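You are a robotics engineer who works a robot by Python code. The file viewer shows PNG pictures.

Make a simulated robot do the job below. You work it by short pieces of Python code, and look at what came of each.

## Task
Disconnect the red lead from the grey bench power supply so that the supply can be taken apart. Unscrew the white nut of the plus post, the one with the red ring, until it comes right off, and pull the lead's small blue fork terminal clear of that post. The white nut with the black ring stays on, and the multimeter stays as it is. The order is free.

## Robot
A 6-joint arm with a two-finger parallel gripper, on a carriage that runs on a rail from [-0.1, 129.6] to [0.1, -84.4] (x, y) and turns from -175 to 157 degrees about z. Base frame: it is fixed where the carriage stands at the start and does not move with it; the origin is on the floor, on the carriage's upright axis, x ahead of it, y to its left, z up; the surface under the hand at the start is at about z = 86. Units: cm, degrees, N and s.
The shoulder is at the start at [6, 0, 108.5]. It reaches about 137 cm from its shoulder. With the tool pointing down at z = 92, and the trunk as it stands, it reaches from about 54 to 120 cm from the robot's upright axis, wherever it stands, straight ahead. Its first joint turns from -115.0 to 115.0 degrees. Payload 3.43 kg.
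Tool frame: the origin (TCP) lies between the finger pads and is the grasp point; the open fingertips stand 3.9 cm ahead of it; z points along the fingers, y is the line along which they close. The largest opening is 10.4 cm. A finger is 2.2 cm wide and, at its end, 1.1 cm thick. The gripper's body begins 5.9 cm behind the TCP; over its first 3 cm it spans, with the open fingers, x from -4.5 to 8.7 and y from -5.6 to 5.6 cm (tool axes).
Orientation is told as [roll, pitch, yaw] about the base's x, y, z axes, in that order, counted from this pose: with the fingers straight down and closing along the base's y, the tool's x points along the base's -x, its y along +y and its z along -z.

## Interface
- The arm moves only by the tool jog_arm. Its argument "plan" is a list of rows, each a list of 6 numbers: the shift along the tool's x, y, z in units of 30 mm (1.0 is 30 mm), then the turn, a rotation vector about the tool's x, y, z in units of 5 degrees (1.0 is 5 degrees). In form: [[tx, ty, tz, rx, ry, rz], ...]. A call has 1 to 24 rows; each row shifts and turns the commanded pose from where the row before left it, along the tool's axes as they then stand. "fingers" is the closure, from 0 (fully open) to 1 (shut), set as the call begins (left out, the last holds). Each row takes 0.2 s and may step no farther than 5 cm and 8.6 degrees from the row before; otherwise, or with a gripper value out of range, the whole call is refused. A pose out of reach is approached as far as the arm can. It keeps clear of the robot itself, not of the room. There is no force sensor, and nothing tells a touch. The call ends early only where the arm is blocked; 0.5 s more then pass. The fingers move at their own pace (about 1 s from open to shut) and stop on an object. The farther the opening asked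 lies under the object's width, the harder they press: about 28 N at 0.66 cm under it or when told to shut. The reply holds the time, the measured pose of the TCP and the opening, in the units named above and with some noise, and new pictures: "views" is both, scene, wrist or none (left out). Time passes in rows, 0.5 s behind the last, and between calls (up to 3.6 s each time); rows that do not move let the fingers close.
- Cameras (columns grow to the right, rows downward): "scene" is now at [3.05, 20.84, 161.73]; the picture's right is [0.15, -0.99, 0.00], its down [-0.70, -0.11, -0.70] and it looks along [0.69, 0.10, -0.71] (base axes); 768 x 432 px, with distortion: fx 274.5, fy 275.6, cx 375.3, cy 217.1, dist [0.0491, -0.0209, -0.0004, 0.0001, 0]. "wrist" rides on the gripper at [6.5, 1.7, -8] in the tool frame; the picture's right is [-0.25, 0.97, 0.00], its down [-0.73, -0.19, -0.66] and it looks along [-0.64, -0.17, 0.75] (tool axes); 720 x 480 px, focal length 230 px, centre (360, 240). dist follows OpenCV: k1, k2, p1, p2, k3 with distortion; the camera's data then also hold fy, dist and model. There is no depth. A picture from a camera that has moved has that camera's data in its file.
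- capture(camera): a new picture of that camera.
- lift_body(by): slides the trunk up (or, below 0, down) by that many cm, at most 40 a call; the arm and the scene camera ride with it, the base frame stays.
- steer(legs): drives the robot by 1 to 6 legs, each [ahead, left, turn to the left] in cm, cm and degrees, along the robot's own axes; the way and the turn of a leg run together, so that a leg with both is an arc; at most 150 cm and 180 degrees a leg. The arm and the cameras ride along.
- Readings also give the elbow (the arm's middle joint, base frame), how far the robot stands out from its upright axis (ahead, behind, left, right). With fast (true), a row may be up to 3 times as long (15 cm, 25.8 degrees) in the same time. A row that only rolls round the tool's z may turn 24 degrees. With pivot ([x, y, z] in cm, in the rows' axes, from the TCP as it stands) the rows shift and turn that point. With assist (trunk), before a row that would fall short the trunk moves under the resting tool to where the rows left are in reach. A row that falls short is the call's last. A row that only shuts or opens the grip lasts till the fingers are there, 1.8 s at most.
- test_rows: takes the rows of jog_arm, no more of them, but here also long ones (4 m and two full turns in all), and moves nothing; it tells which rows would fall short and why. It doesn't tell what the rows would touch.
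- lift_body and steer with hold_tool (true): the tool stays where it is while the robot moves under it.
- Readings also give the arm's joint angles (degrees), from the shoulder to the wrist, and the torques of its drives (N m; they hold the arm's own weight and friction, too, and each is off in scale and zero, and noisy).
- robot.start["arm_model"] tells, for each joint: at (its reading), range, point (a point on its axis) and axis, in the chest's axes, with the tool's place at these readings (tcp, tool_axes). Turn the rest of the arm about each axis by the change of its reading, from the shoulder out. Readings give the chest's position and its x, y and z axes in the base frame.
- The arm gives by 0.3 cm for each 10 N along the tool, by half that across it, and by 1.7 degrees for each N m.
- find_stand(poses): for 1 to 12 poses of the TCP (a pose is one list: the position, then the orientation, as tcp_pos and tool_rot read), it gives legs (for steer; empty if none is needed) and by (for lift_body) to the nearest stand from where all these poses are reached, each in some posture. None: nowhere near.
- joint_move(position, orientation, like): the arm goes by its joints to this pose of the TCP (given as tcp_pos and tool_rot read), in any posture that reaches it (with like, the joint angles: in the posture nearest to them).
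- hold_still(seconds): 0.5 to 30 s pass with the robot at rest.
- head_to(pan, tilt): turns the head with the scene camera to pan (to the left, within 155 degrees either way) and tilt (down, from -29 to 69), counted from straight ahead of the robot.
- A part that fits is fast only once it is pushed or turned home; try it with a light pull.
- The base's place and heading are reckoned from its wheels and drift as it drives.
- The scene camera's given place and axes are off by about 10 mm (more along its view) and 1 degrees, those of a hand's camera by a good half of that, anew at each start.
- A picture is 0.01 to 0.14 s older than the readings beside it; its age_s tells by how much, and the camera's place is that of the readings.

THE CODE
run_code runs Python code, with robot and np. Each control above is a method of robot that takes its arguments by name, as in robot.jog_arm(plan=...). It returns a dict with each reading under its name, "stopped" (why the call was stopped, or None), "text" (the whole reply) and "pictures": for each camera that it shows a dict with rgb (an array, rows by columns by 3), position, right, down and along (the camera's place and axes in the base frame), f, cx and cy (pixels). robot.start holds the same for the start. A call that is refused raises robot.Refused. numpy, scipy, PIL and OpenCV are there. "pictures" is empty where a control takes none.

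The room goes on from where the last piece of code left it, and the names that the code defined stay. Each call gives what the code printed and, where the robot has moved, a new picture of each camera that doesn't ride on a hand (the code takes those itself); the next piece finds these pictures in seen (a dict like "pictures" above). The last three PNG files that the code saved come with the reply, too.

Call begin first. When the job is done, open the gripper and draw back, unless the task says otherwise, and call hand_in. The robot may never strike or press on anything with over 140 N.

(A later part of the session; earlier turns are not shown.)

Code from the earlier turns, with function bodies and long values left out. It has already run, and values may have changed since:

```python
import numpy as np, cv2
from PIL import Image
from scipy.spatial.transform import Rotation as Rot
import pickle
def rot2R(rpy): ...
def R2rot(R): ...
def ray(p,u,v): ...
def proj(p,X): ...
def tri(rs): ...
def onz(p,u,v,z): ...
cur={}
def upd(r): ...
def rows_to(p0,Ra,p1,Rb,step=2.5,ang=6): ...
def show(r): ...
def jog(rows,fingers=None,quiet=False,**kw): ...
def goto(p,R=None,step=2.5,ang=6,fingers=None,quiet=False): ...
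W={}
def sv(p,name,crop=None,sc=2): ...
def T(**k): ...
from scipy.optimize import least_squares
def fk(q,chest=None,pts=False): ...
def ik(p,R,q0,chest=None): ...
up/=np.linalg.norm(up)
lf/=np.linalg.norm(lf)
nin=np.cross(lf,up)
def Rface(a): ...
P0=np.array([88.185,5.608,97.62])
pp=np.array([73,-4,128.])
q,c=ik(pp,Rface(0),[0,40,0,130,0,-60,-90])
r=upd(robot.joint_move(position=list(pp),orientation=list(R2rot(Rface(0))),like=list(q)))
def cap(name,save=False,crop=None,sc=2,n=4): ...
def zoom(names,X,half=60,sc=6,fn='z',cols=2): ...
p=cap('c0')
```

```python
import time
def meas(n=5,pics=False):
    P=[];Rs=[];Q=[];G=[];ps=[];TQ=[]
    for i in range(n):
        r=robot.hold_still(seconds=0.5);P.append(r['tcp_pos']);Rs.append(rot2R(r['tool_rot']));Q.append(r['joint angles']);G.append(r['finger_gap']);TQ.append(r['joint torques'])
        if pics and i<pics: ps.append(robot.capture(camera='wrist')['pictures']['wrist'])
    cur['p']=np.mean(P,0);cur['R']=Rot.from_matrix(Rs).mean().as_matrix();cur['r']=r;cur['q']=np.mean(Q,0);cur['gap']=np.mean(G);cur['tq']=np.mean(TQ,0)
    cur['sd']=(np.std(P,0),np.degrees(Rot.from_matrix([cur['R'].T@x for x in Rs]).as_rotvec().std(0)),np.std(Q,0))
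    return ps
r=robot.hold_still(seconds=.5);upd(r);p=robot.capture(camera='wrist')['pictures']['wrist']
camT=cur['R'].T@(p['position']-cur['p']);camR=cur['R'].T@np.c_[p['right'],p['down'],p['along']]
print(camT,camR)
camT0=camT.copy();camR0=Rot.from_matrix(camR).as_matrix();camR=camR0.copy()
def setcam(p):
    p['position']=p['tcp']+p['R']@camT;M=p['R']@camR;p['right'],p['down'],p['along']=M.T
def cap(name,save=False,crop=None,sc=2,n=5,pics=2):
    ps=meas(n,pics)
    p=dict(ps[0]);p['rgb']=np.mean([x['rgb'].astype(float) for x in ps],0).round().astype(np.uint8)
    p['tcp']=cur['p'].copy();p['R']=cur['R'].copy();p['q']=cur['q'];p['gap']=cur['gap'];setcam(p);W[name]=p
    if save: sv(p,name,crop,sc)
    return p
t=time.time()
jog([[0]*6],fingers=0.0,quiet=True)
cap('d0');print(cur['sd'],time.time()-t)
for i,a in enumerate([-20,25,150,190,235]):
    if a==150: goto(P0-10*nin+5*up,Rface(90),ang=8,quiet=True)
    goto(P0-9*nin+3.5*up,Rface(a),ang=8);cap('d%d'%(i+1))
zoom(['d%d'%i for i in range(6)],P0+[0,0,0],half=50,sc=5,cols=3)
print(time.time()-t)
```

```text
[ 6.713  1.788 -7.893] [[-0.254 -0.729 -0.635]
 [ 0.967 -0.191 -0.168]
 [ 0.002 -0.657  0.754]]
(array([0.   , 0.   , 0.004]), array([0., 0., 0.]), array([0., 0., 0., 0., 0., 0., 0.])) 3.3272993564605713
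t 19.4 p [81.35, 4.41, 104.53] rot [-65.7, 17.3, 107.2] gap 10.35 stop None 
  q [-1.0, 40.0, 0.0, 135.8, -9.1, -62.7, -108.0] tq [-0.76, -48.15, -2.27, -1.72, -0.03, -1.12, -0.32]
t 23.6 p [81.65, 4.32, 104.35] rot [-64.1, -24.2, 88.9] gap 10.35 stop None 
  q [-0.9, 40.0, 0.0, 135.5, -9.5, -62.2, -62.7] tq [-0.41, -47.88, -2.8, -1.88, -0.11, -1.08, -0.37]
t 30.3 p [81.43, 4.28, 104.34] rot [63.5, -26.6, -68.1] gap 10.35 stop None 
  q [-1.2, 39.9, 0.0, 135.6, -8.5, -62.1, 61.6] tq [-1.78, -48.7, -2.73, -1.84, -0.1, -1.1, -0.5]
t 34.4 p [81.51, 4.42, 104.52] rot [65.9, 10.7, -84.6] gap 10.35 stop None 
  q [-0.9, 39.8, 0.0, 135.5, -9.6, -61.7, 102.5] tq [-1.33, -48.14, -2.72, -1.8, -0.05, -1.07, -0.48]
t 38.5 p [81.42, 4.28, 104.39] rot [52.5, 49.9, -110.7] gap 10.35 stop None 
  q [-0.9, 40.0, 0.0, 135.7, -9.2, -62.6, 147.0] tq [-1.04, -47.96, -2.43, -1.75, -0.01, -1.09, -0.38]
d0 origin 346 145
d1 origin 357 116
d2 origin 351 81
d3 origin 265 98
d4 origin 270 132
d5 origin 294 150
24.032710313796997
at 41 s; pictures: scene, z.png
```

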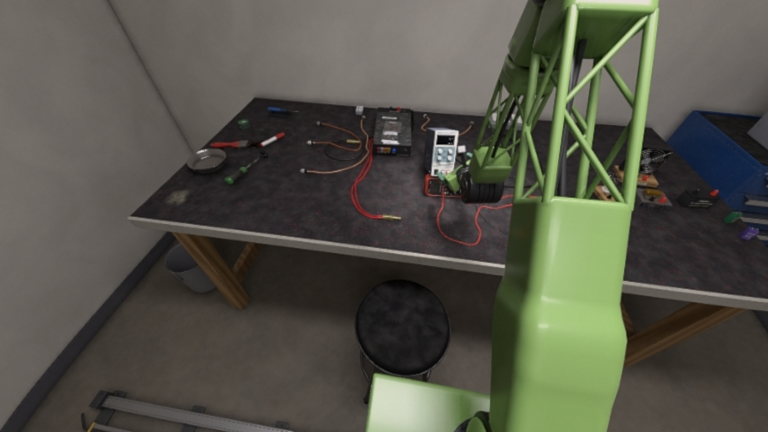

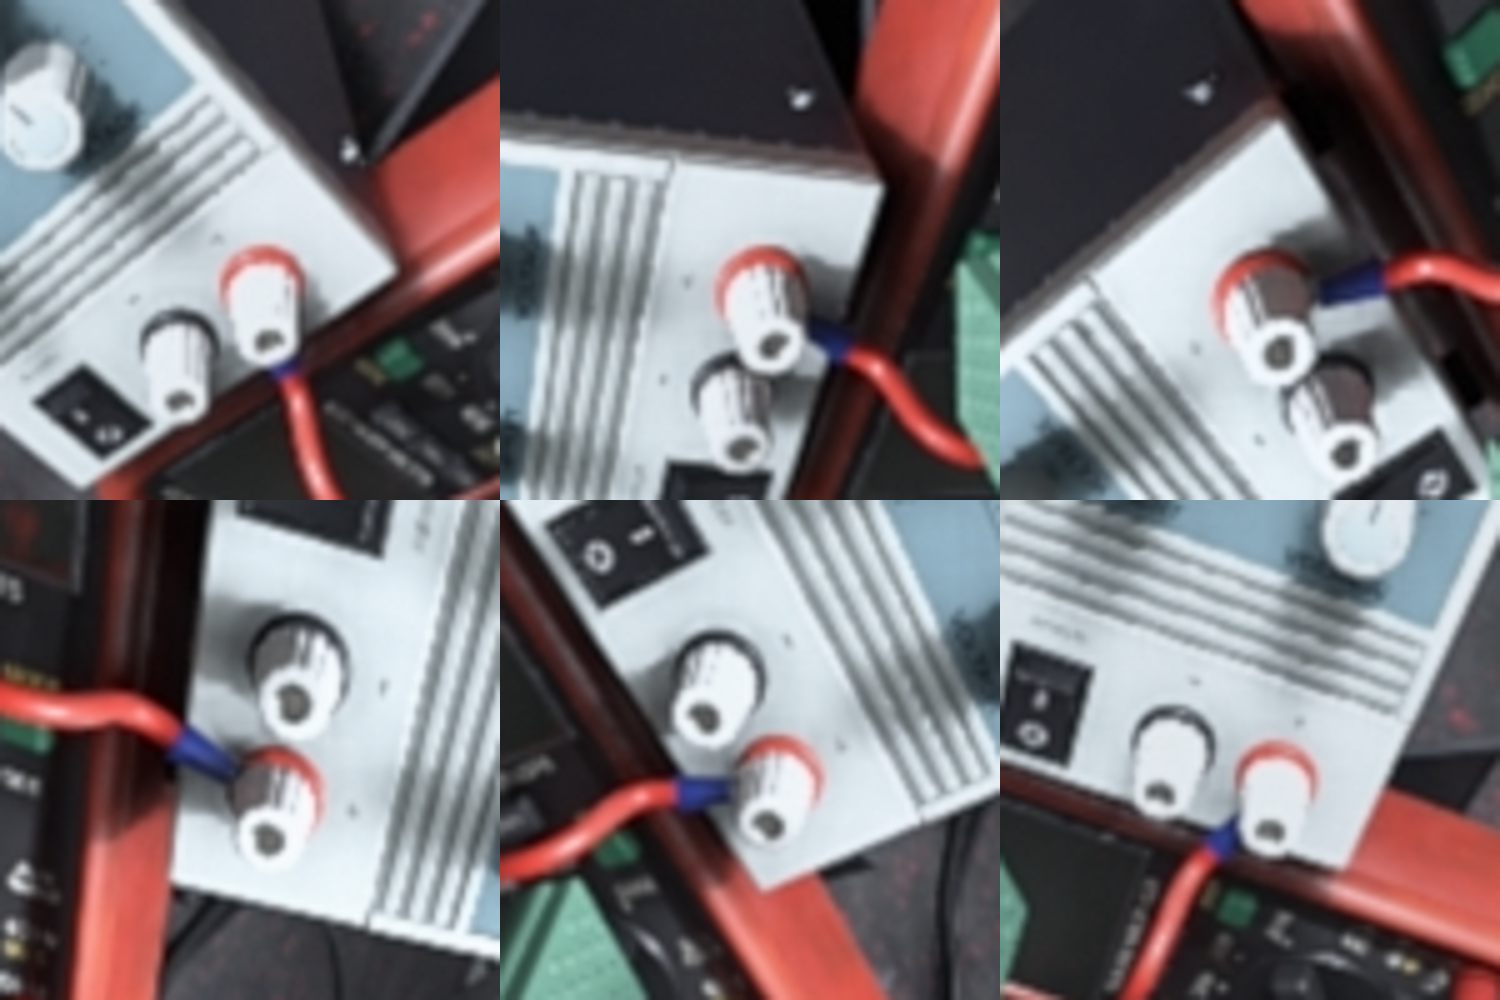

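```python
for n in ['a1','a2','b0','b1','c0','c1']:
    p=W[n];print(n,p['R'].T@(p['position']-p['tcp']),np.degrees(Rot.from_matrix(camR0.T@p['R'].T@np.c_[p['right'],p['down'],p['along']]).as_rotvec()))
for n in ['c0','c1']+['d%d'%i for i in range(6)]:
    p=W[n];a,b=fk(p['q']);print(n,p['tcp']-a,np.degrees(Rot.from_matrix(b.T@p['R']).as_rotvec()))
for i in range(4):
    r=robot.jog_arm(plan=[[0]*6],views='wrist');p=r['pictures']['wrist'];print(r['tcp_pos'],r['tool_rot'],r['joint angles'],r['chest position'],p['position'],p['along'])
upd(r)
```

```text
a1 [ 6.449  1.633 -7.958] [ 0.069  0.251 -0.182]
a2 [ 6.458  1.621 -7.941] [-0.026 -0.007 -0.029]
b0 [ 6.58   1.69  -7.953] [-0.052  0.081 -0.047]
b1 [ 6.561  1.548 -7.756] [ 0.007  0.066 -0.016]
c0 [ 6.422  1.553 -7.979] [ 0.107 -0.031 -0.231]
c1 [ 6.697  1.79  -7.896] [-0.01   0.003  0.094]
c0 [ 0.02   0.011 -0.121] [-0.123 -0.081 -0.052]
c1 [-0.09   0.084 -0.082] [ 0.002  0.015 -0.057]
d0 [-0.09   0.094 -0.091] [ 0.045 -0.081  0.053]
d1 [0.013 0.095 0.116] [ 0.009  0.116 -0.024]
d2 [ 0.084  0.02  -0.069] [ 0.06  -0.039  0.209]
d3 [-0.084 -0.033 -0.09 ] [ 0.044 -0.002 -0.004]
d4 [ 0.026  0.139 -0.004] [ 0.009 -0.04  -0.053]
d5 [-0.009 -0.053 -0.07 ] [-0.121 -0.029 -0.056]
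[81.43, 4.27, 104.38] [52.6, 49.7, -110.5] [-1.0, 40.0, 0.0, 135.7, -9.2, -62.6, 146.9] [0.04, -0.05, 108.55] [ 76.32   5.71 113.38] [ 0.478 -0.136 -0.867]
[81.43, 4.27, 104.38] [52.6, 49.7, -110.5] [-1.0, 40.0, 0.0, 135.7, -9.2, -62.6, 146.9] [0.04, -0.05, 108.55] [ 76.32   5.71 113.38] [ 0.478 -0.136 -0.867]
[81.43, 4.27, 104.38] [52.6, 49.7, -110.5] [-1.0, 40.0, 0.0, 135.7, -9.2, -62.6, 146.9] [0.04, -0.05, 108.55] [ 76.32   5.71 113.38] [ 0.478 -0.136 -0.867]
[81.43, 4.27, 104.38] [52.6, 49.7, -110.5] [-1.0, 40.0, 0.0, 135.7, -9.2, -62.6, 146.9] [0.04, -0.05, 108.55] [ 76.32   5.71 113.38] [ 0.478 -0.136 -0.867]
at 42 s; pictures: scene
```

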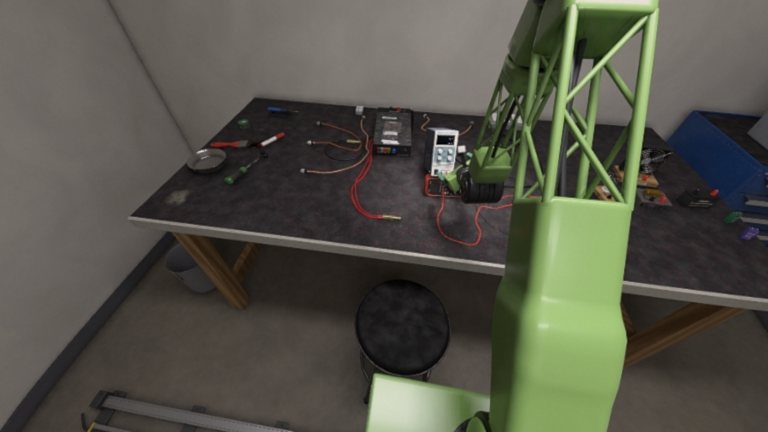

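```python
camT0=np.array([6.5,1.7,-8.0])
Rs=[W[n]['R'].T@np.c_[W[n]['right'],W[n]['down'],W[n]['along']] for n in ['a1','a2','b0','b1','c0','c1']]
camR0=Rot.from_matrix(Rs).mean().as_matrix();print(camR0)
camT=camT0.copy();camR=camR0.copy()
def toolpose(p):
    M=Rot.from_matrix(np.c_[p['right'],p['down'],p['along']]).as_matrix()
    R=M@camR0.T;return np.array(p['position'])-R@camT0,R
def cap(name,save=False,crop=None,sc=2,pics=2):
    ps=[]
    for i in range(pics):
        r=upd(robot.hold_still(seconds=0.5));ps.append(robot.capture(camera='wrist')['pictures']['wrist'])
    p=dict(ps[-1]);p['rgb']=np.mean([x['rgb'].astype(float) for x in ps],0).round().astype(np.uint8)
    p['tcp_r']=cur['p'].copy();p['R_r']=cur['R'].copy()
    p['tcp'],p['R']=toolpose(p);p['q']=r['joint angles'];p['gap']=r['finger_gap'];p['tq']=r['joint torques'];setcam(p);W[name]=p
    cur['p']=p['tcp'].copy();cur['R']=p['R'].copy()
    if save: sv(p,name,crop,sc)
    return p
def Rt(a,rx=0,ry=0):
    # tilt about the face's left axis (rx, + = look more down) and up axis (ry)
    return Rot.from_rotvec(lf*np.radians(rx)+up*np.radians(ry)).as_matrix()@Rface(a)
E=[]
plan=[(235,0,0,9,3.5,0),(225,20,0,7,7,0),(190,0,0,9,3.5,0),(180,0,-15,9,4,2),(150,0,0,8,3.5,0),(90,0,0,10,6,0),(30,0,0,8,3.5,0),(0,0,15,9,4,-2),(-20,0,0,9,3.5,0),(-50,20,0,7,7,0),(-60,0,0,9,3.5,0),(0,0,0,13,5,0)]
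for i,(a,rx,ry,d,u_,l_) in enumerate(plan):
    goto(P0-d*nin+u_*up+l_*lf,Rt(a,rx,ry),ang=8,quiet=True);p=cap('e%d'%i);E.append('e%d'%i)
    a_,b_=fk(p['q'])
    print(i,'cmd-cam',P0-d*nin+u_*up+l_*lf-p['tcp'],'read-cam',p['tcp_r']-p['tcp'],'fk-cam',a_-p['tcp'])
pickle.dump(W,open('W.pk','wb'))
```

```text
[[-0.253 -0.73  -0.635]
 [ 0.967 -0.19  -0.167]
 [ 0.001 -0.657  0.754]]
0 cmd-cam [-0.06  -0.018 -0.093] read-cam [-0.165  0.097 -0.122] fk-cam [-0.049 -0.022 -0.046]
1 cmd-cam [ 0.053 -0.043 -0.005] read-cam [ 0.057 -0.011 -0.2  ] fk-cam [-0.075 -0.063 -0.107]
2 cmd-cam [-0.082  0.065  0.049] read-cam [-0.127  0.01  -0.12 ] fk-cam [-0.145 -0.011 -0.085]
3 cmd-cam [0.058 0.025 0.051] read-cam [-0.126  0.074 -0.018] fk-cam [-0.083  0.081  0.015]
4 cmd-cam [-0.141 -0.004 -0.003] read-cam [-0.219  0.002 -0.024] fk-cam [-0.112  0.01   0.067]
5 cmd-cam [ 0.074 -0.105  0.035] read-cam [-0.186  0.041  0.035] fk-cam [-0.067 -0.154  0.069]
6 cmd-cam [-0.083  0.115 -0.036] read-cam [-0.112  0.081  0.012] fk-cam [-0.121  0.062  0.067]
7 cmd-cam [ 0.16  -0.011  0.049] read-cam [ 0.058  0.103 -0.029] fk-cam [-0.007  0.018 -0.001]
8 cmd-cam [-0.205  0.037 -0.026] read-cam [-0.31   0.132 -0.006] fk-cam [-0.161  0.002 -0.031]
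9 cmd-cam [ 0.1   -0.038 -0.044] read-cam [-0.216  0.074 -0.059] fk-cam [-0.065  0.062 -0.023]
10 cmd-cam [ 0.062 -0.038  0.   ] read-cam [-0.003  0.107 -0.009] fk-cam [ 0.052  0.018 -0.013]
11 cmd-cam [0.065 0.038 0.041] read-cam [-0.038  0.056  0.005] fk-cam [-0.026  0.026 -0.01 ]
at 71 s; pictures: scene
```

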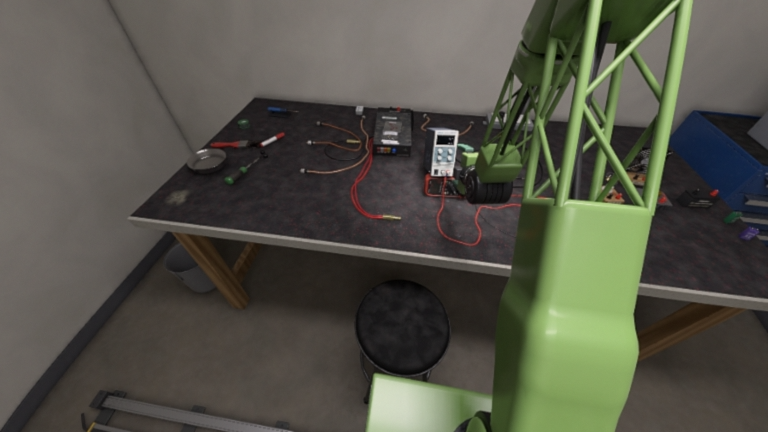

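```python
def rect(p,O,ex,ey,xr,yr,s):
    xs=np.arange(xr[0],xr[1],1/s);ys=np.arange(yr[0],yr[1],1/s)
    X=O+xs[None,:,None]*ex+ys[:,None,None]*ey
    d=X-p['position'];z=d@p['along']
    u=p['cx']+p['f']*(d@p['right'])/z;v=p['cy']+p['f']*(d@p['down'])/z
    u[z<0]=-1
    return cv2.remap(p['rgb'],u.astype(np.float32),v.astype(np.float32),cv2.INTER_CUBIC),u,v
OF=P0+0.3*nin
ims=[rect(W[n],OF,-lf,-up,(-7.5,3),(-15,3),25)[0] for n in E]
Image.fromarray(np.vstack([np.hstack(ims[:6]),np.hstack(ims[6:])])).save('z.png')
```

```text
at 71 s; pictures: z.png
```

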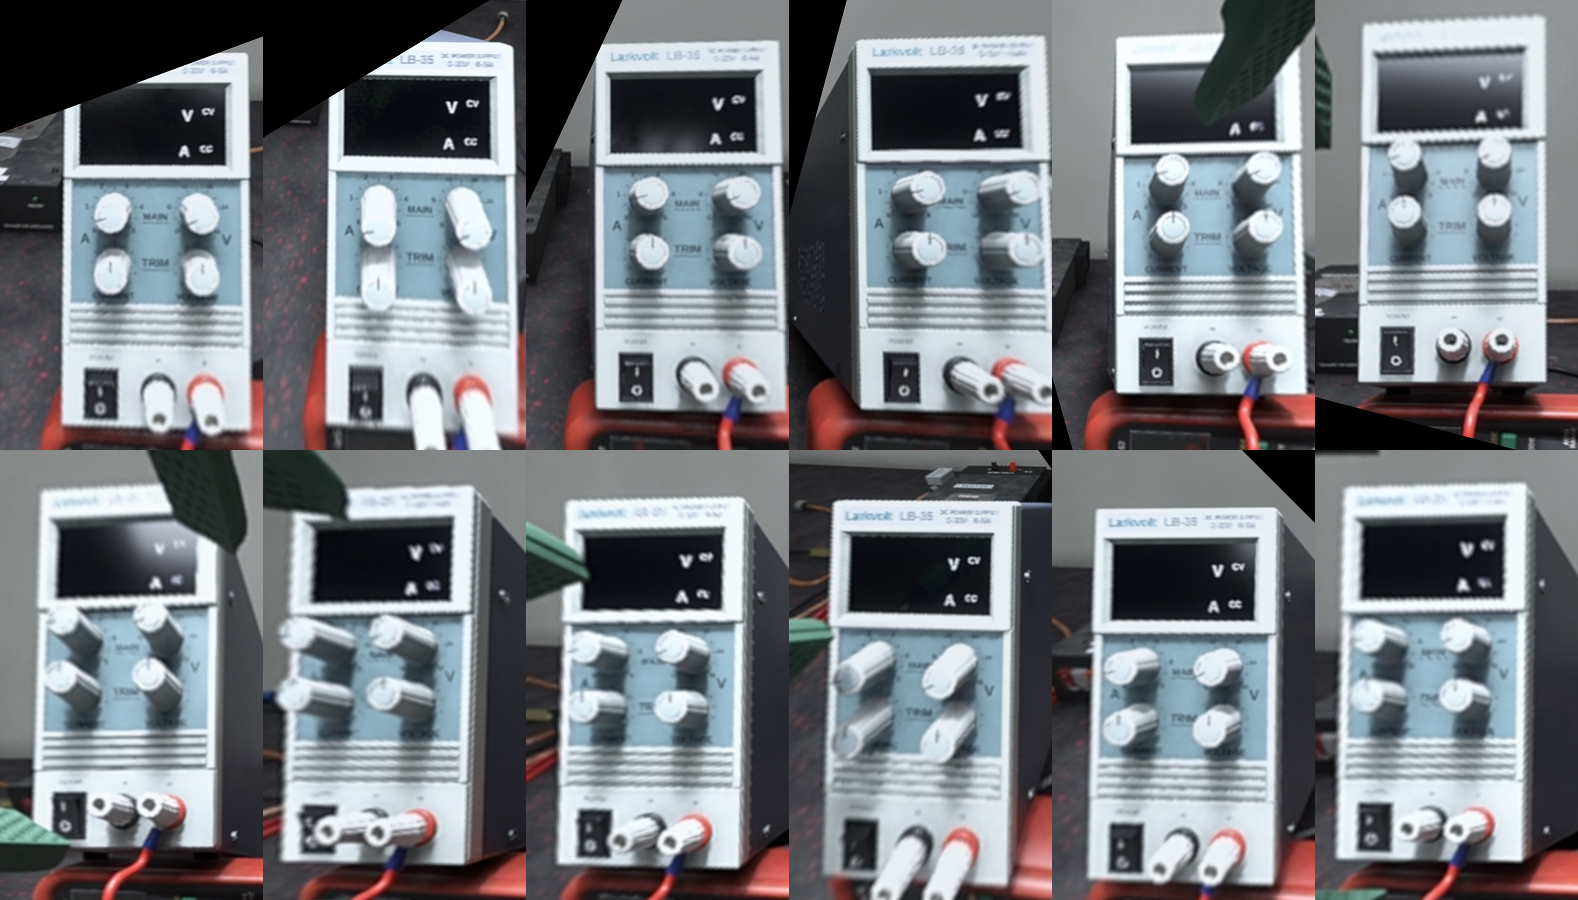

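```python
man={0:dict(V=(187,116),A=(184,151),O=(100,408),m=(160,420),p=(211,421),BL=(62,424),BR=(250,430)),
1:dict(V=(451,107),A=(448,144),O=(366,412)),
2:dict(V=(717,104),A=(715,138),O=(637,389),m=(705,388),p=(756,388),BL=(597,407),BR=(783,412)),
3:dict(V=(981,100),A=(979,135),O=(906,388),m=(989,388),BL=(861,407)),
4:dict(A=(1235,129),O=(1156,367),m=(1227,358),p=(1279,358),BL=(1116,391),BR=(1305,395)),
5:dict(V=(1485,82),A=(1481,117),O=(1396,358),m=(1453,341),p=(1503,341),BL=(1359,381),BR=(1546,382)),
6:dict(V=(160,549),A=(155,583),O=(65,826),m=(103,806),p=(149,805),BR=(219,847)),
7:dict(V=(416,553),A=(412,588),m=(327,829),p=(378,833),BL=(281,860),BR=(468,864)),
8:dict(V=(685,560),A=(682,597),O=(592,843),m=(622,838),p=(672,841),BL=(557,864),BR=(738,868)),
9:dict(V=(952,563),A=(950,600)),
10:dict(V=(1218,571),A=(1214,605),O=(1127,856),m=(1161,870),p=(1211,871),BL=(1089,876),BR=(1273,884)),
11:dict(V=(1467,549),A=(1463,585),O=(1372,836),m=(1407,828),p=(1457,829),BL=(1337,858),BR=(1525,863))}
obs=[]
for i,d in man.items():
    for k,(x,y) in d.items():
        X=OF-lf*(-7.5+(x-263*(i%6))/25)-up*(-15+(y-450*(i//6))/25)
        obs.append((E[i],k,proj(W[E[i]],X)))
from scipy.sparse import lil_matrix
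def BA(obs,sp=0.05,sr=0.1,spx=0.5,verbose=True):
    global camT,camR
    vs=sorted({o[0] for o in obs});ks=sorted({o[1] for o in obs})
    X0=np.array([tri([ray(W[n],*uv) for n,kk,uv in obs if kk==k])[0] for k in ks])
    vi=np.array([vs.index(o[0]) for o in obs]);ki=np.array([ks.index(o[1]) for o in obs]);UV=np.array([o[2] for o in obs])
    TP=np.array([W[n]['tcp'] for n in vs]);TR=np.array([W[n]['R'] for n in vs]);nv=len(vs)
    def un(x):
        cT=camT0+x[:3];cR=camR0@Rot.from_rotvec(np.radians(x[3:6])).as_matrix()
        dv=x[7:7+6*nv].reshape(nv,6);X=x[7+6*nv:].reshape(-1,3)
        R=TR@Rot.from_rotvec(np.radians(dv[:,3:])).as_matrix();t=TP+dv[:,:3]
        return cT,cR,dv,X,t+R@cT,R@cR
    def f(x):
        cT,cR,dv,X,C,M=un(x)
        d=np.einsum('nji,nj->ni',M[vi],X[ki]-C[vi]);uv=(229.9+x[6])*d[:,:2]/d[:,2:]+[359.5,239.5]
        return np.r_[((uv-UV)/spx).ravel(),(dv[:,:3]/sp).ravel(),(dv[:,3:]/sr).ravel(),x[:3]/0.6,x[3:6]/0.7,x[6]/0.3]
    x0=np.r_[np.zeros(7+6*nv),X0.ravel()]
    s=least_squares(f,x0,loss='soft_l1',f_scale=2.0,x_scale='jac')
    cT,cR,dv,X,C,M=un(s.x);res=s.fun[:2*len(obs)].reshape(-1,2)*spx
    cov=np.linalg.inv(s.jac.T@s.jac)
    print('cam',s.x[:7],'sd',np.sqrt(np.diag(cov))[:7],'rms',res.std(),'dv',dv.std(0))
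    camT,camR=cT,cR
    for n in W:
        if 'tcp_r' in W[n]: setcam(W[n]);W[n]['cx']=359.5;W[n]['cy']=239.5
    for j,n in enumerate(vs):
        W[n]['position']=C[j];W[n]['right'],W[n]['down'],W[n]['along']=M[j].T
    return dict(zip(ks,X)),res
PT,res=BA(obs)
for k in PT:print(k,PT[k])
```

```text
cam [ 1.304 -0.176 -0.999  0.231  0.403  0.021 -0.064] sd [0.138 0.107 0.294 0.204 0.421 0.415 0.297] rms 0.5273803231992719 dv [0.048 0.033 0.023 0.022 0.017 0.041]
A [ 92.644   6.945 106.475]
BL [86.915 11.409 96.176]
BR [87.98   3.583 96.055]
O [87.217  9.763 97.179]
V [ 93.331   6.906 107.864]
m [86.379  7.249 98.335]
p [86.578  5.355 98.338]
at 71 s; pictures: none, as the robot has not moved
```

```python
def ptool(X,cT=None,cR=None):
    cT=camT if cT is None else cT;cR=camR if cR is None else cR
    d=(np.array(X,float)-cT)@cR;return 229.9*d[...,:2]/d[...,2:]+[359.5,239.5]
for x in(1.1,-1.1):
  for y in(-5.2,5.2): print(x,y,(ptool([x,y,3.9])+.5)*2,(ptool([x,y,3.9],camT0,camR0)+.5)*2)
ims=[rect(W[n],np.array([0,0,86.]),np.array([0,-1.,0]),np.array([-1.,0,0]),(-35,20),(-115,-60),7)[0] for n in E]
Image.fromarray(np.vstack([np.hstack(ims[:4]),np.hstack(ims[4:8]),np.hstack(ims[8:])])).save('z.png')
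```

```text
1.1 -5.2 [570.671 411.498] [540.477 392.775]
1.1 5.2 [897.271 335.09 ] [905.588 303.18 ]
-1.1 -5.2 [598.582 462.235] [574.367 450.28 ]
-1.1 5.2 [897.553 398.709] [905.31  377.733]
at 71 s; pictures: z.png
```

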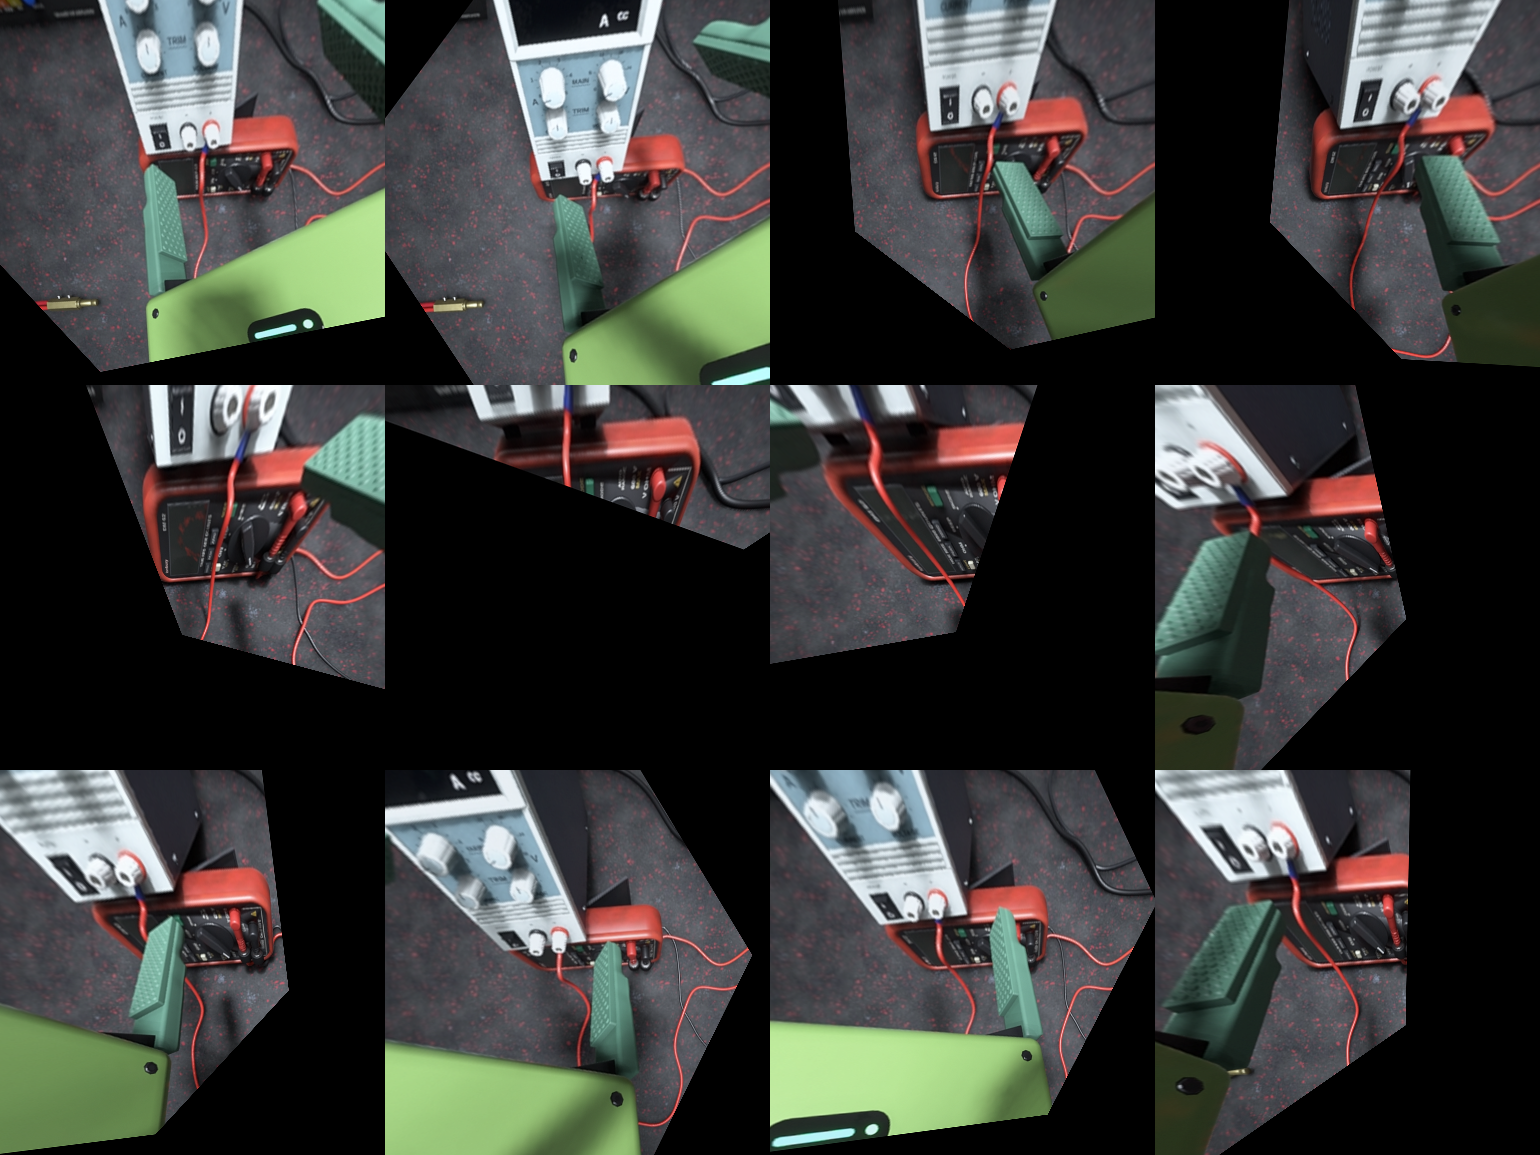

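```python
S=12
RT={}
for n in E:
    im,u,v=rect(W[n],np.array([0,0,86.]),np.array([0,-1.,0]),np.array([-1.,0,0]),(-40,30),(-115,-60),S)
    g=im[...,0].astype(np.float32)-im[...,1]*.5-im[...,2]*.5
    ok=(u>3)&(u<716)&(v>3)&(v<476)&(im.astype(int).sum(2)<420)&(im[...,1].astype(int)-im[...,0]<12)
    big=cv2.morphologyEx((g>35).astype(np.uint8),cv2.MORPH_OPEN,np.ones((4,4)))
    nl,lab,st,_=cv2.connectedComponentsWithStats((g>30).astype(np.uint8));ok&=~np.isin(lab,[i for i in range(1,nl) if st[i,4]>150])
    RT[n]=(cv2.GaussianBlur(g,(0,0),1.2),cv2.erode(ok.astype(np.uint8),np.ones((33,33))),u,v)
obs2=[];h=16
for y in range(30,RT[E[0]][0].shape[0]-30,36):
  for x in range(30,RT[E[0]][0].shape[1]-30,36):
    vis=[n for n in E if RT[n][1][y,x]]
    if len(vis)<3: continue
    ref=max(vis,key=lambda n:RT[n][0][y-h:y+h+1,x-h:x+h+1].std());tp=RT[ref][0][y-h:y+h+1,x-h:x+h+1];oo=[]
    for n in vis:
        m=cv2.matchTemplate(RT[n][0][y-h-10:y+h+11,x-h-10:x+h+11],tp,cv2.TM_CCOEFF_NORMED);_,mx,_,(i,j)=cv2.minMaxLoc(m)
        if mx<.8 or not(0<i<20 and 0<j<20):continue
        dx=(m[j,i-1]-m[j,i+1])/(2*(m[j,i-1]-2*m[j,i]+m[j,i+1]));dy=(m[j-1,i]-m[j+1,i])/(2*(m[j-1,i]-2*m[j,i]+m[j+1,i]))
        X=np.array([115-(y+j-10+dy)/S,40-(x+i-10+dx)/S,86]);oo.append((n,'t%d_%d'%(x,y),proj(W[n],X)))
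    if len(oo)>=3: obs2+=oo
print(len(obs2),len({o[1] for o in obs2}))
PT,res=BA(obs+obs2,spx=0.35,sp=0.06)
print('res manual',res[:len(obs)].std(),'auto',res[len(obs):].std())
for k in PT:
    if k[0]!='t':print(k,PT[k])
TT=np.array([PT[k] for k in PT if k[0]=='t']);print(np.median(TT[:,2]),TT[:,2].std(),np.linalg.lstsq(np.c_[TT[:,:2]-[80,0],np.ones(len(TT))],TT[:,2],rcond=None)[0])
for x in(1.0,-1.0):
  for y in(-5.2,5.2): print(x,y,(ptool([x,y,3.9])+.5)*2)
```

```text
Traceback (most recent call last):
  File "code16", line 18, in <module>
    m=cv2.matchTemplate(RT[n][0][y-h-10:y+h+11,x-h-10:x+h+11],tp,cv2.TM_CCOEFF_NORMED);_,mx,_,(i,j)=cv2.minMaxLoc(m)
cv2.error: OpenCV(4.12.0) /io/opencv/modules/imgproc/src/templmatch.cpp:1168: error: (-215:Assertion failed) (depth == CV_8U || depth == CV_32F) && type == _templ.type() && _img.dims() <= 2 in function 'matchTemplate'
at 71 s; pictures: none, as the robot has not moved
```

```python
for n in E: RT[n]=(RT[n][0].astype(np.float32),)+RT[n][1:]
obs2=[];h=16
for y in range(30,RT[E[0]][0].shape[0]-30,36):
  for x in range(30,RT[E[0]][0].shape[1]-30,36):
    vis=[n for n in E if RT[n][1][y,x]]
    if len(vis)<3: continue
    ref=max(vis,key=lambda n:RT[n][0][y-h:y+h+1,x-h:x+h+1].std());tp=RT[ref][0][y-h:y+h+1,x-h:x+h+1];oo=[]
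    for n in vis:
        m=cv2.matchTemplate(RT[n][0][y-h-10:y+h+11,x-h-10:x+h+11],tp,cv2.TM_CCOEFF_NORMED);_,mx,_,(i,j)=cv2.minMaxLoc(m)
        if mx<.8 or not(0<i<20 and 0<j<20):continue
        dx=(m[j,i-1]-m[j,i+1])/(2*(m[j,i-1]-2*m[j,i]+m[j,i+1]));dy=(m[j-1,i]-m[j+1,i])/(2*(m[j-1,i]-2*m[j,i]+m[j+1,i]))
        X=np.array([115-(y+j-10+dy)/S,40-(x+i-10+dx)/S,86]);oo.append((n,'t%d_%d'%(x,y),proj(W[n],X)))
    if len(oo)>=3: obs2+=oo
print(len(obs2),len({o[1] for o in obs2}))
PT,res=BA(obs+obs2,spx=0.35,sp=0.06)
print('res manual',res[:len(obs)].std(),'auto',res[len(obs):].std())
for k in PT:
    if k[0]!='t':print(k,PT[k])
TT=np.array([PT[k] for k in PT if k[0]=='t']);print(np.median(TT[:,2]),TT[:,2].std(),np.linalg.lstsq(np.c_[TT[:,:2]-[80,0],np.ones(len(TT))],TT[:,2],rcond=None)[0])
for x in(1.0,-1.0):
  for y in(-5.2,5.2): print(x,y,(ptool([x,y,3.9])+.5)*2)
```

```text
591 139
cam [ 1.429 -0.168 -1.085  0.052  0.366  0.298  0.037] sd [0.106 0.043 0.269 0.042 0.151 0.148 0.185] rms 0.19525714543916511 dv [0.068 0.031 0.031 0.048 0.05  0.051]
res manual 0.5476151022600579 auto 0.08400659272207864
A [ 92.688   6.934 106.51 ]
BL [86.925 11.49  96.161]
BR [88.004  3.602 95.982]
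O [87.239  9.827 97.15 ]
V [ 93.382   6.888 107.903]
m [86.399  7.296 98.301]
p [86.594  5.382 98.299]
86.13030679000667 0.06396981475363016 [ 0.    -0.    86.131]
1.0 -5.2 [574.113 414.982]
1.0 5.2 [895.995 338.56 ]
-1.0 -5.2 [599.35  460.446]
-1.0 5.2 [896.55  395.667]
at 71 s; pictures: none, as the robot has not moved
```

```python
lf=np.array([-np.sin(np.radians(7.5)),np.cos(np.radians(7.5)),0]);t_=np.radians(24)
fw=np.cross(lf,[0,0,1.]);up=np.array([0,0,1.])*np.cos(t_)+fw*np.sin(t_);nin=np.cross(lf,up)
OF=PT['p']+nin*(((PT['BL']+PT['BR'])/2-PT['p'])@nin);print(OF,(OF-PT['p'])@nin)
sel=['e0','e2','e5','e8','e9','e10']
ims=[rect(W[n],OF,-lf,-up,(-7,2.5),(-14.5,2.5),55)[0] for n in sel]
Image.fromarray(np.hstack(ims[:3])).save('z.png');Image.fromarray(np.hstack(ims[3:])).save('z2.png');print(ims[0].shape)
```

```text
[88.362  5.615 97.505] 1.9518525533206237
(935, 523, 3)
at 71 s; pictures: z.png, z2.png
```

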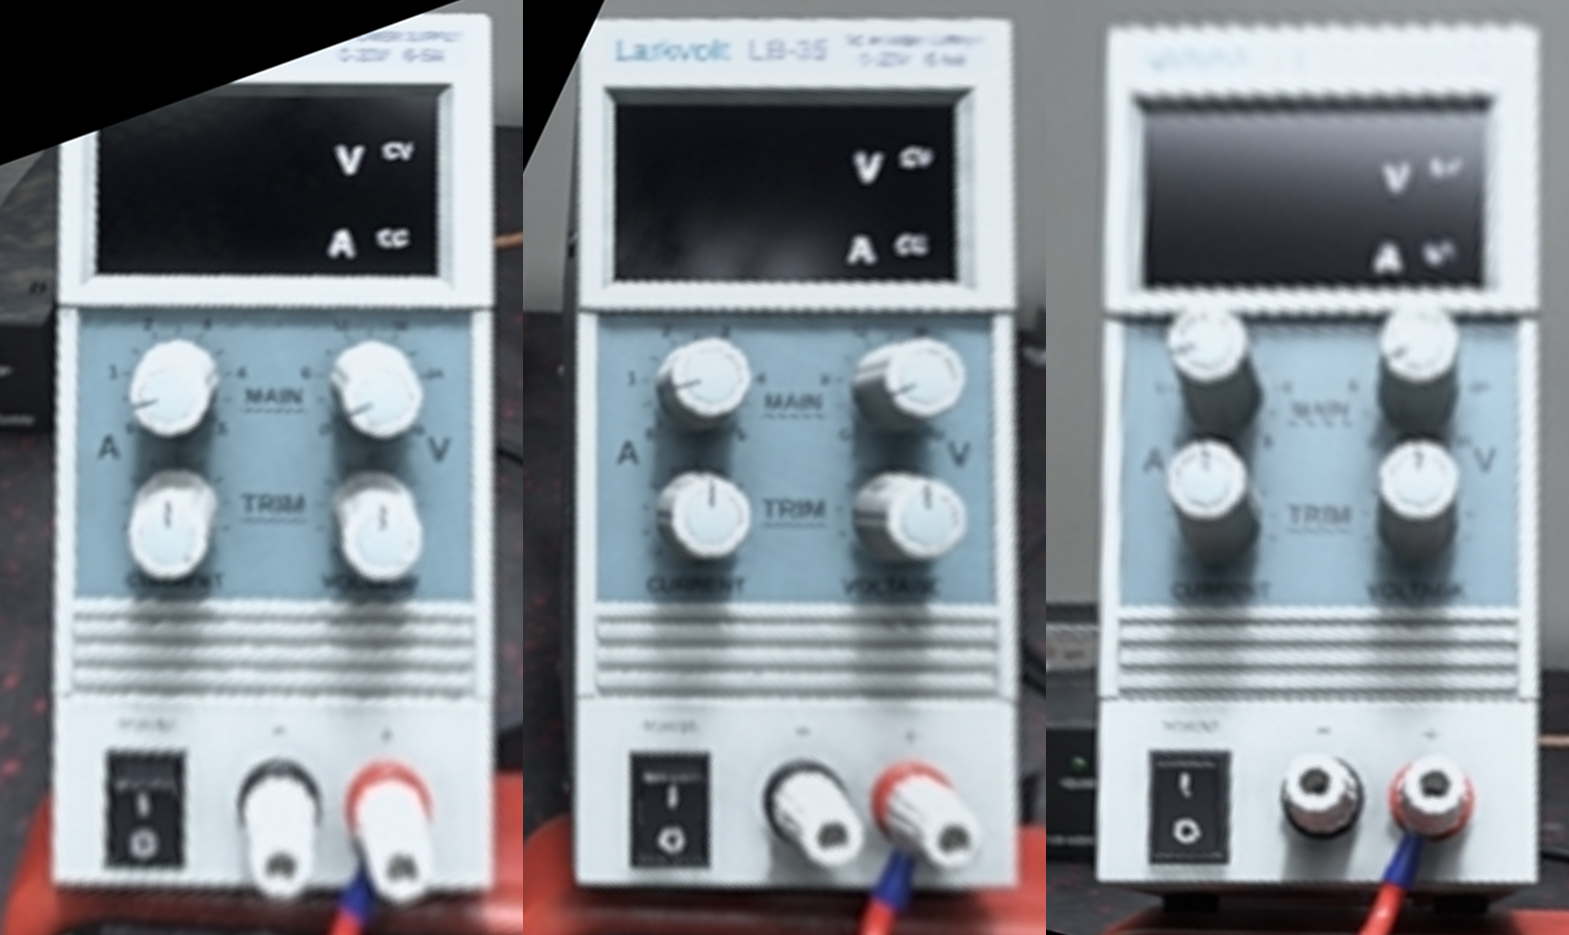

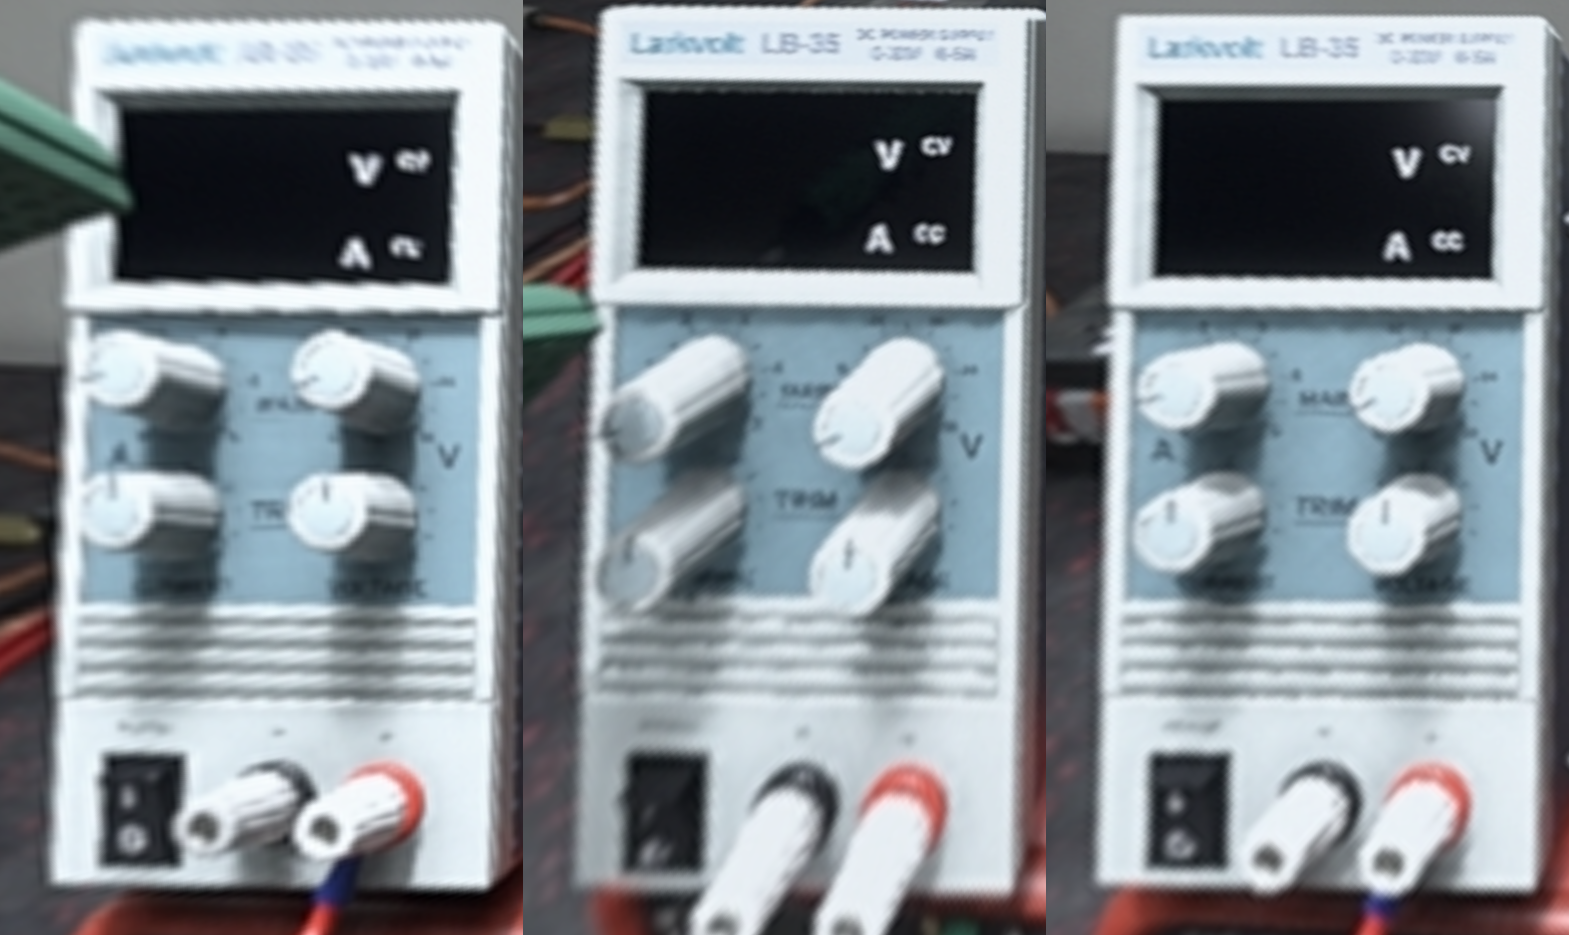

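```python
man2={'kUL':[(168,399),(711,376),(1206,341),(117,368),(637,428),(1173,394)],
'kUR':[(383,400),(925,377),(1419,342),(329,369),(852,432),(1387,396)],
'kLL':[(167,542),(711,519),(1205,482),(113,512),(634,575),(1171,538)],
'kLR':[(383,542),(926,520),(1417,482),(326,513),(848,578),(1385,539)],
'bV':[(440,449),(959,455),(1486,459),(449,456),(971,446),(1491,452)],
'bA':[(108,448),(628,453),(1154,460),(119,454),None,(1161,450)],
'+':[(386,736),(910,736),(1431,735),(385,737),(908,740),(1431,738)],
'-':[(279,731),(802,731),(1323,731),(279,732),(802,733),(1324,733)],
'V':[(349,160),(868,167),(1396,178),(366,170),(888,155),(1407,163)],
'A':[(342,244),(861,250),(1388,260),(355,253),(879,239),(1397,247)],
'p':[(402,868),(954,840),(1433,783),(322,830),(843,931),(1388,863)],
'm':[(281,867),(831,836),(1316,780),(203,827),(720,929),(1267,859)]}
def F(X): return np.array([(X-OF)@-lf,(X-OF)@up,(X-OF)@-nin]).T
Q={}
for k,l in man2.items():
    rs=[]
    for i,xy in enumerate(l):
        if xy is None: continue
        X=OF-lf*(-7+(xy[0]-523*(i%3))/55)-up*(-14.5+xy[1]/55);o=W[sel[i]]['position'];rs.append((o,(X-o)/np.linalg.norm(X-o)))
    Q[k],e=tri(rs);print(k,F(Q[k]),e)
for n in ['w0','a1','a2','b0','b1','c0','c1']:
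    p=W[n];p['tcp'],p['R']=toolpose(p);setcam(p);p['cx']=359.5;p['cy']=239.5
ims=[rect(W[n],OF-lf*1.95,-nin,-up,(-21,3),(-15.5,3.5),30)[0] for n in ['b0','b1','a2','e7']]
Image.fromarray(np.vstack([np.hstack(ims[:2]),np.hstack(ims[2:])])).save('z.png')
```

```text
kUL [-3.824  7.533  1.408] [0.02, 0.03, 0.04, 0.03, 0.06, 0.04]
kUR [-0.237  7.51   1.458] [0.01, 0.03, 0.03, 0.03, 0.04, 0.04]
kLL [-3.838  5.137  1.45 ] [0.01, 0.02, 0.04, 0.01, 0.05, 0.04]
kLR [-0.259  5.133  1.502] [0.03, 0.02, 0.04, 0.01, 0.01, 0.04]
bV [ 1.037  6.245 -0.258] [0.03, 0.02, 0.02, 0.02, 0.01, 0.02]
bA [-5.081  6.269 -0.304] [0.01, 0.02, 0.02, 0.01, 0.01]
+ [0.017 1.12  0.051] [0.02, 0.01, 0.02, 0.01, 0.02, 0.01]
- [-1.933  1.199  0.012] [0.02, 0.01, 0.03, 0.01, 0.02, 0.02]
V [-0.601 11.591 -0.469] [0.02, 0.03, 0.03, 0.02, 0.01, 0.0]
A [-0.752 10.026 -0.399] [0.02, 0.02, 0.03, 0.01, 0.02, 0.01]
p [-0.022  0.02   2.027] [0.04, 0.03, 0.04, 0.02, 0.02, 0.02]
m [-1.966  0.058  2.009] [0.01, 0.01, 0.02, 0.02, 0.01, 0.01]
at 71 s; pictures: z.png
```

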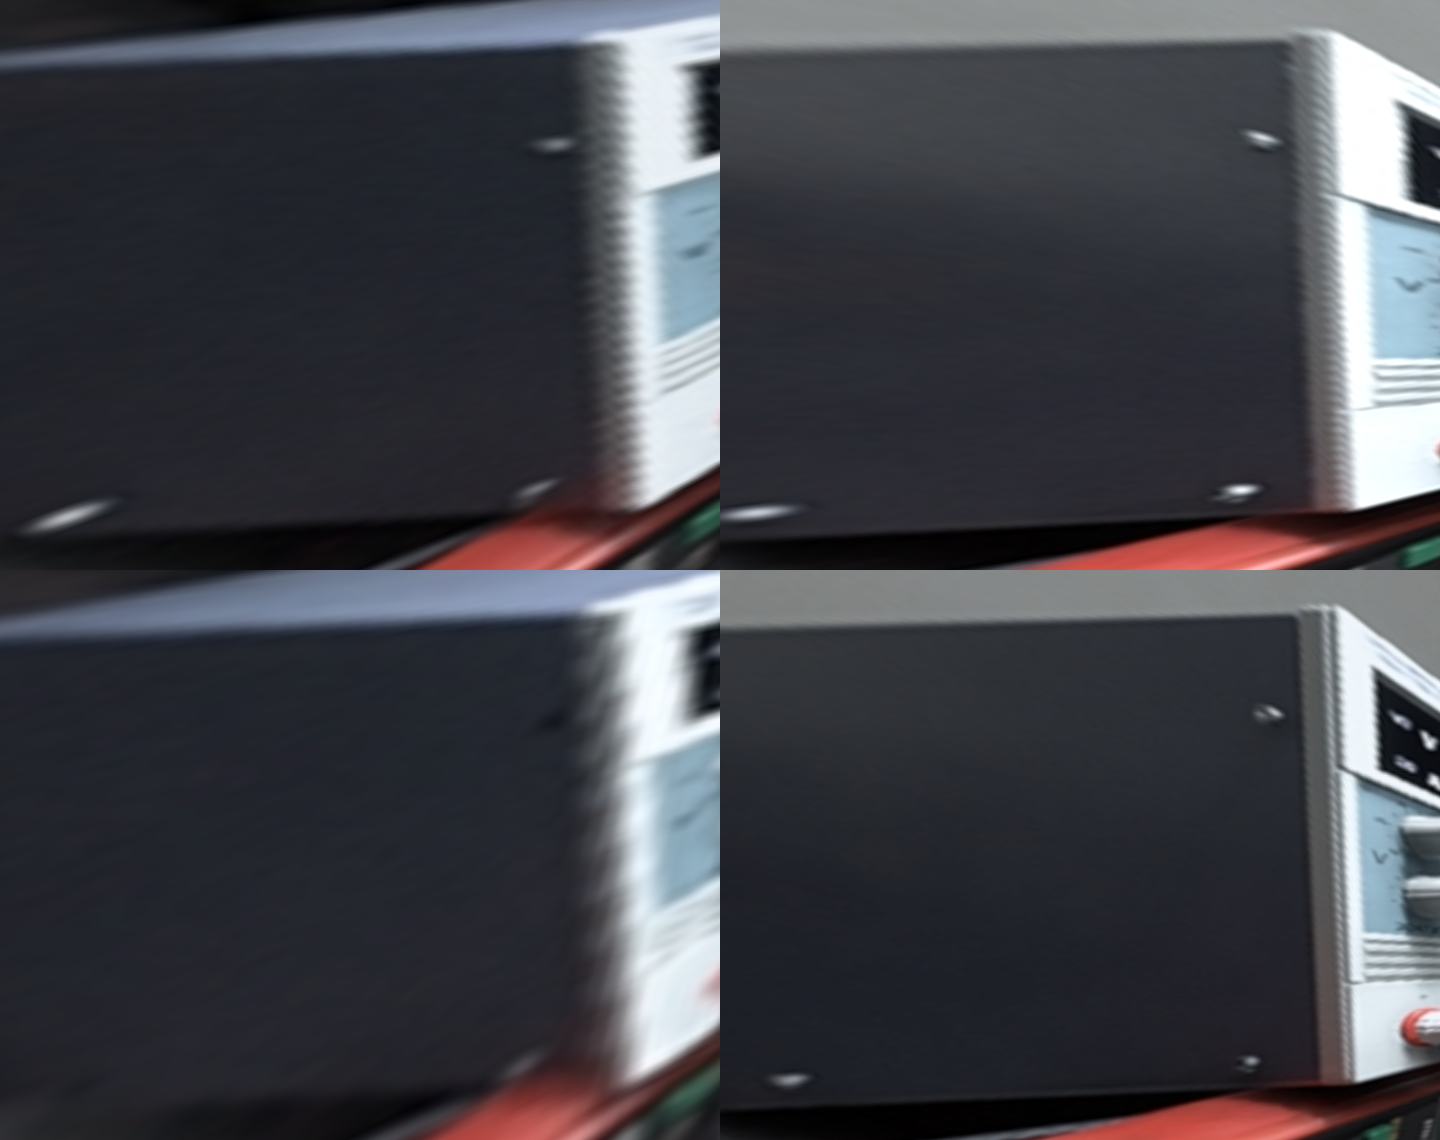

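```python
NT=Q['p'].copy();MT=Q['m'].copy()
ya=np.radians(6.8);t_=np.radians(26)
lf=np.array([-np.sin(ya),np.cos(ya),0]);fw=np.cross(lf,[0,0,1.]);up=np.array([0,0,1.])*np.cos(t_)+fw*np.sin(t_);nin=np.cross(lf,up)
OF=NT+nin*2.0
def G(x,y,z): return OF-lf*x+up*y-nin*z
for k in Q: print(k,F(Q[k]))
def side(n,xr=(-1,5),yr=(-2.5,2.5),s=80,p=None):
    p=W[n];v=p['position']-OF;v-=nin*(v@nin);v/=np.linalg.norm(v);ey=np.cross(v,nin)
    im=rect(p,OF,-nin,ey,xr,yr,s)[0].copy()
    for x in np.arange(0,xr[1],.5):
        cv2.line(im,(int((x-xr[0])*s),0),(int((x-xr[0])*s),25 if x%1==0 else 12),(0,255,0),1)
    for y in np.arange(-2,2.1,.5):
        cv2.line(im,(0,int((y-yr[0])*s)),(25 if y%1==0 else 12,int((y-yr[0])*s)),(0,255,0),1)
    cv2.putText(im,n,(30,im.shape[0]-10),0,.6,(255,255,0),2)
    return im
ims=[side(n) for n in ['e7','e9','e1','e3','e8','e11']]
Image.fromarray(np.vstack([np.hstack(ims[:3]),np.hstack(ims[3:])])).save('z.png')
ims=[rect(W[n],G(0,0,.6),-lf,-up,(-5,3),(-2,8),60)[0] for n in ['e4','e5','e6']]
Image.fromarray(np.hstack(ims)).save('z2.png')
for n in ['e4','e5','e6','e7','e9','e1','e3']:print(n,F(W[n]['position']))
```

```text
kUL [-3.846  7.51   1.685]
kUR [-0.259  7.504  1.695]
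kLL [-3.848  5.114  1.643]
kLR [-0.268  5.127  1.656]
bV [ 1.003  6.306 -0.078]
bA [-5.116  6.3   -0.056]
+ [0.011 1.169 0.063]
- [-1.939  1.238  0.048]
V [-0.665 11.648 -0.084]
A [-0.806 10.081 -0.068]
p [-0.  0.  2.]
m [-1.945  0.028  2.004]
e4 [-6.709  0.079 17.564]
e5 [-0.659 -2.653 19.38 ]
e6 [ 6.934 -2.433 16.914]
e7 [12.799  1.848 15.441]
e9 [ 6.872 14.338 14.494]
e1 [-3.912 15.781 14.369]
e3 [-11.218   4.876  16.759]
at 71 s; pictures: z.png, z2.png
```

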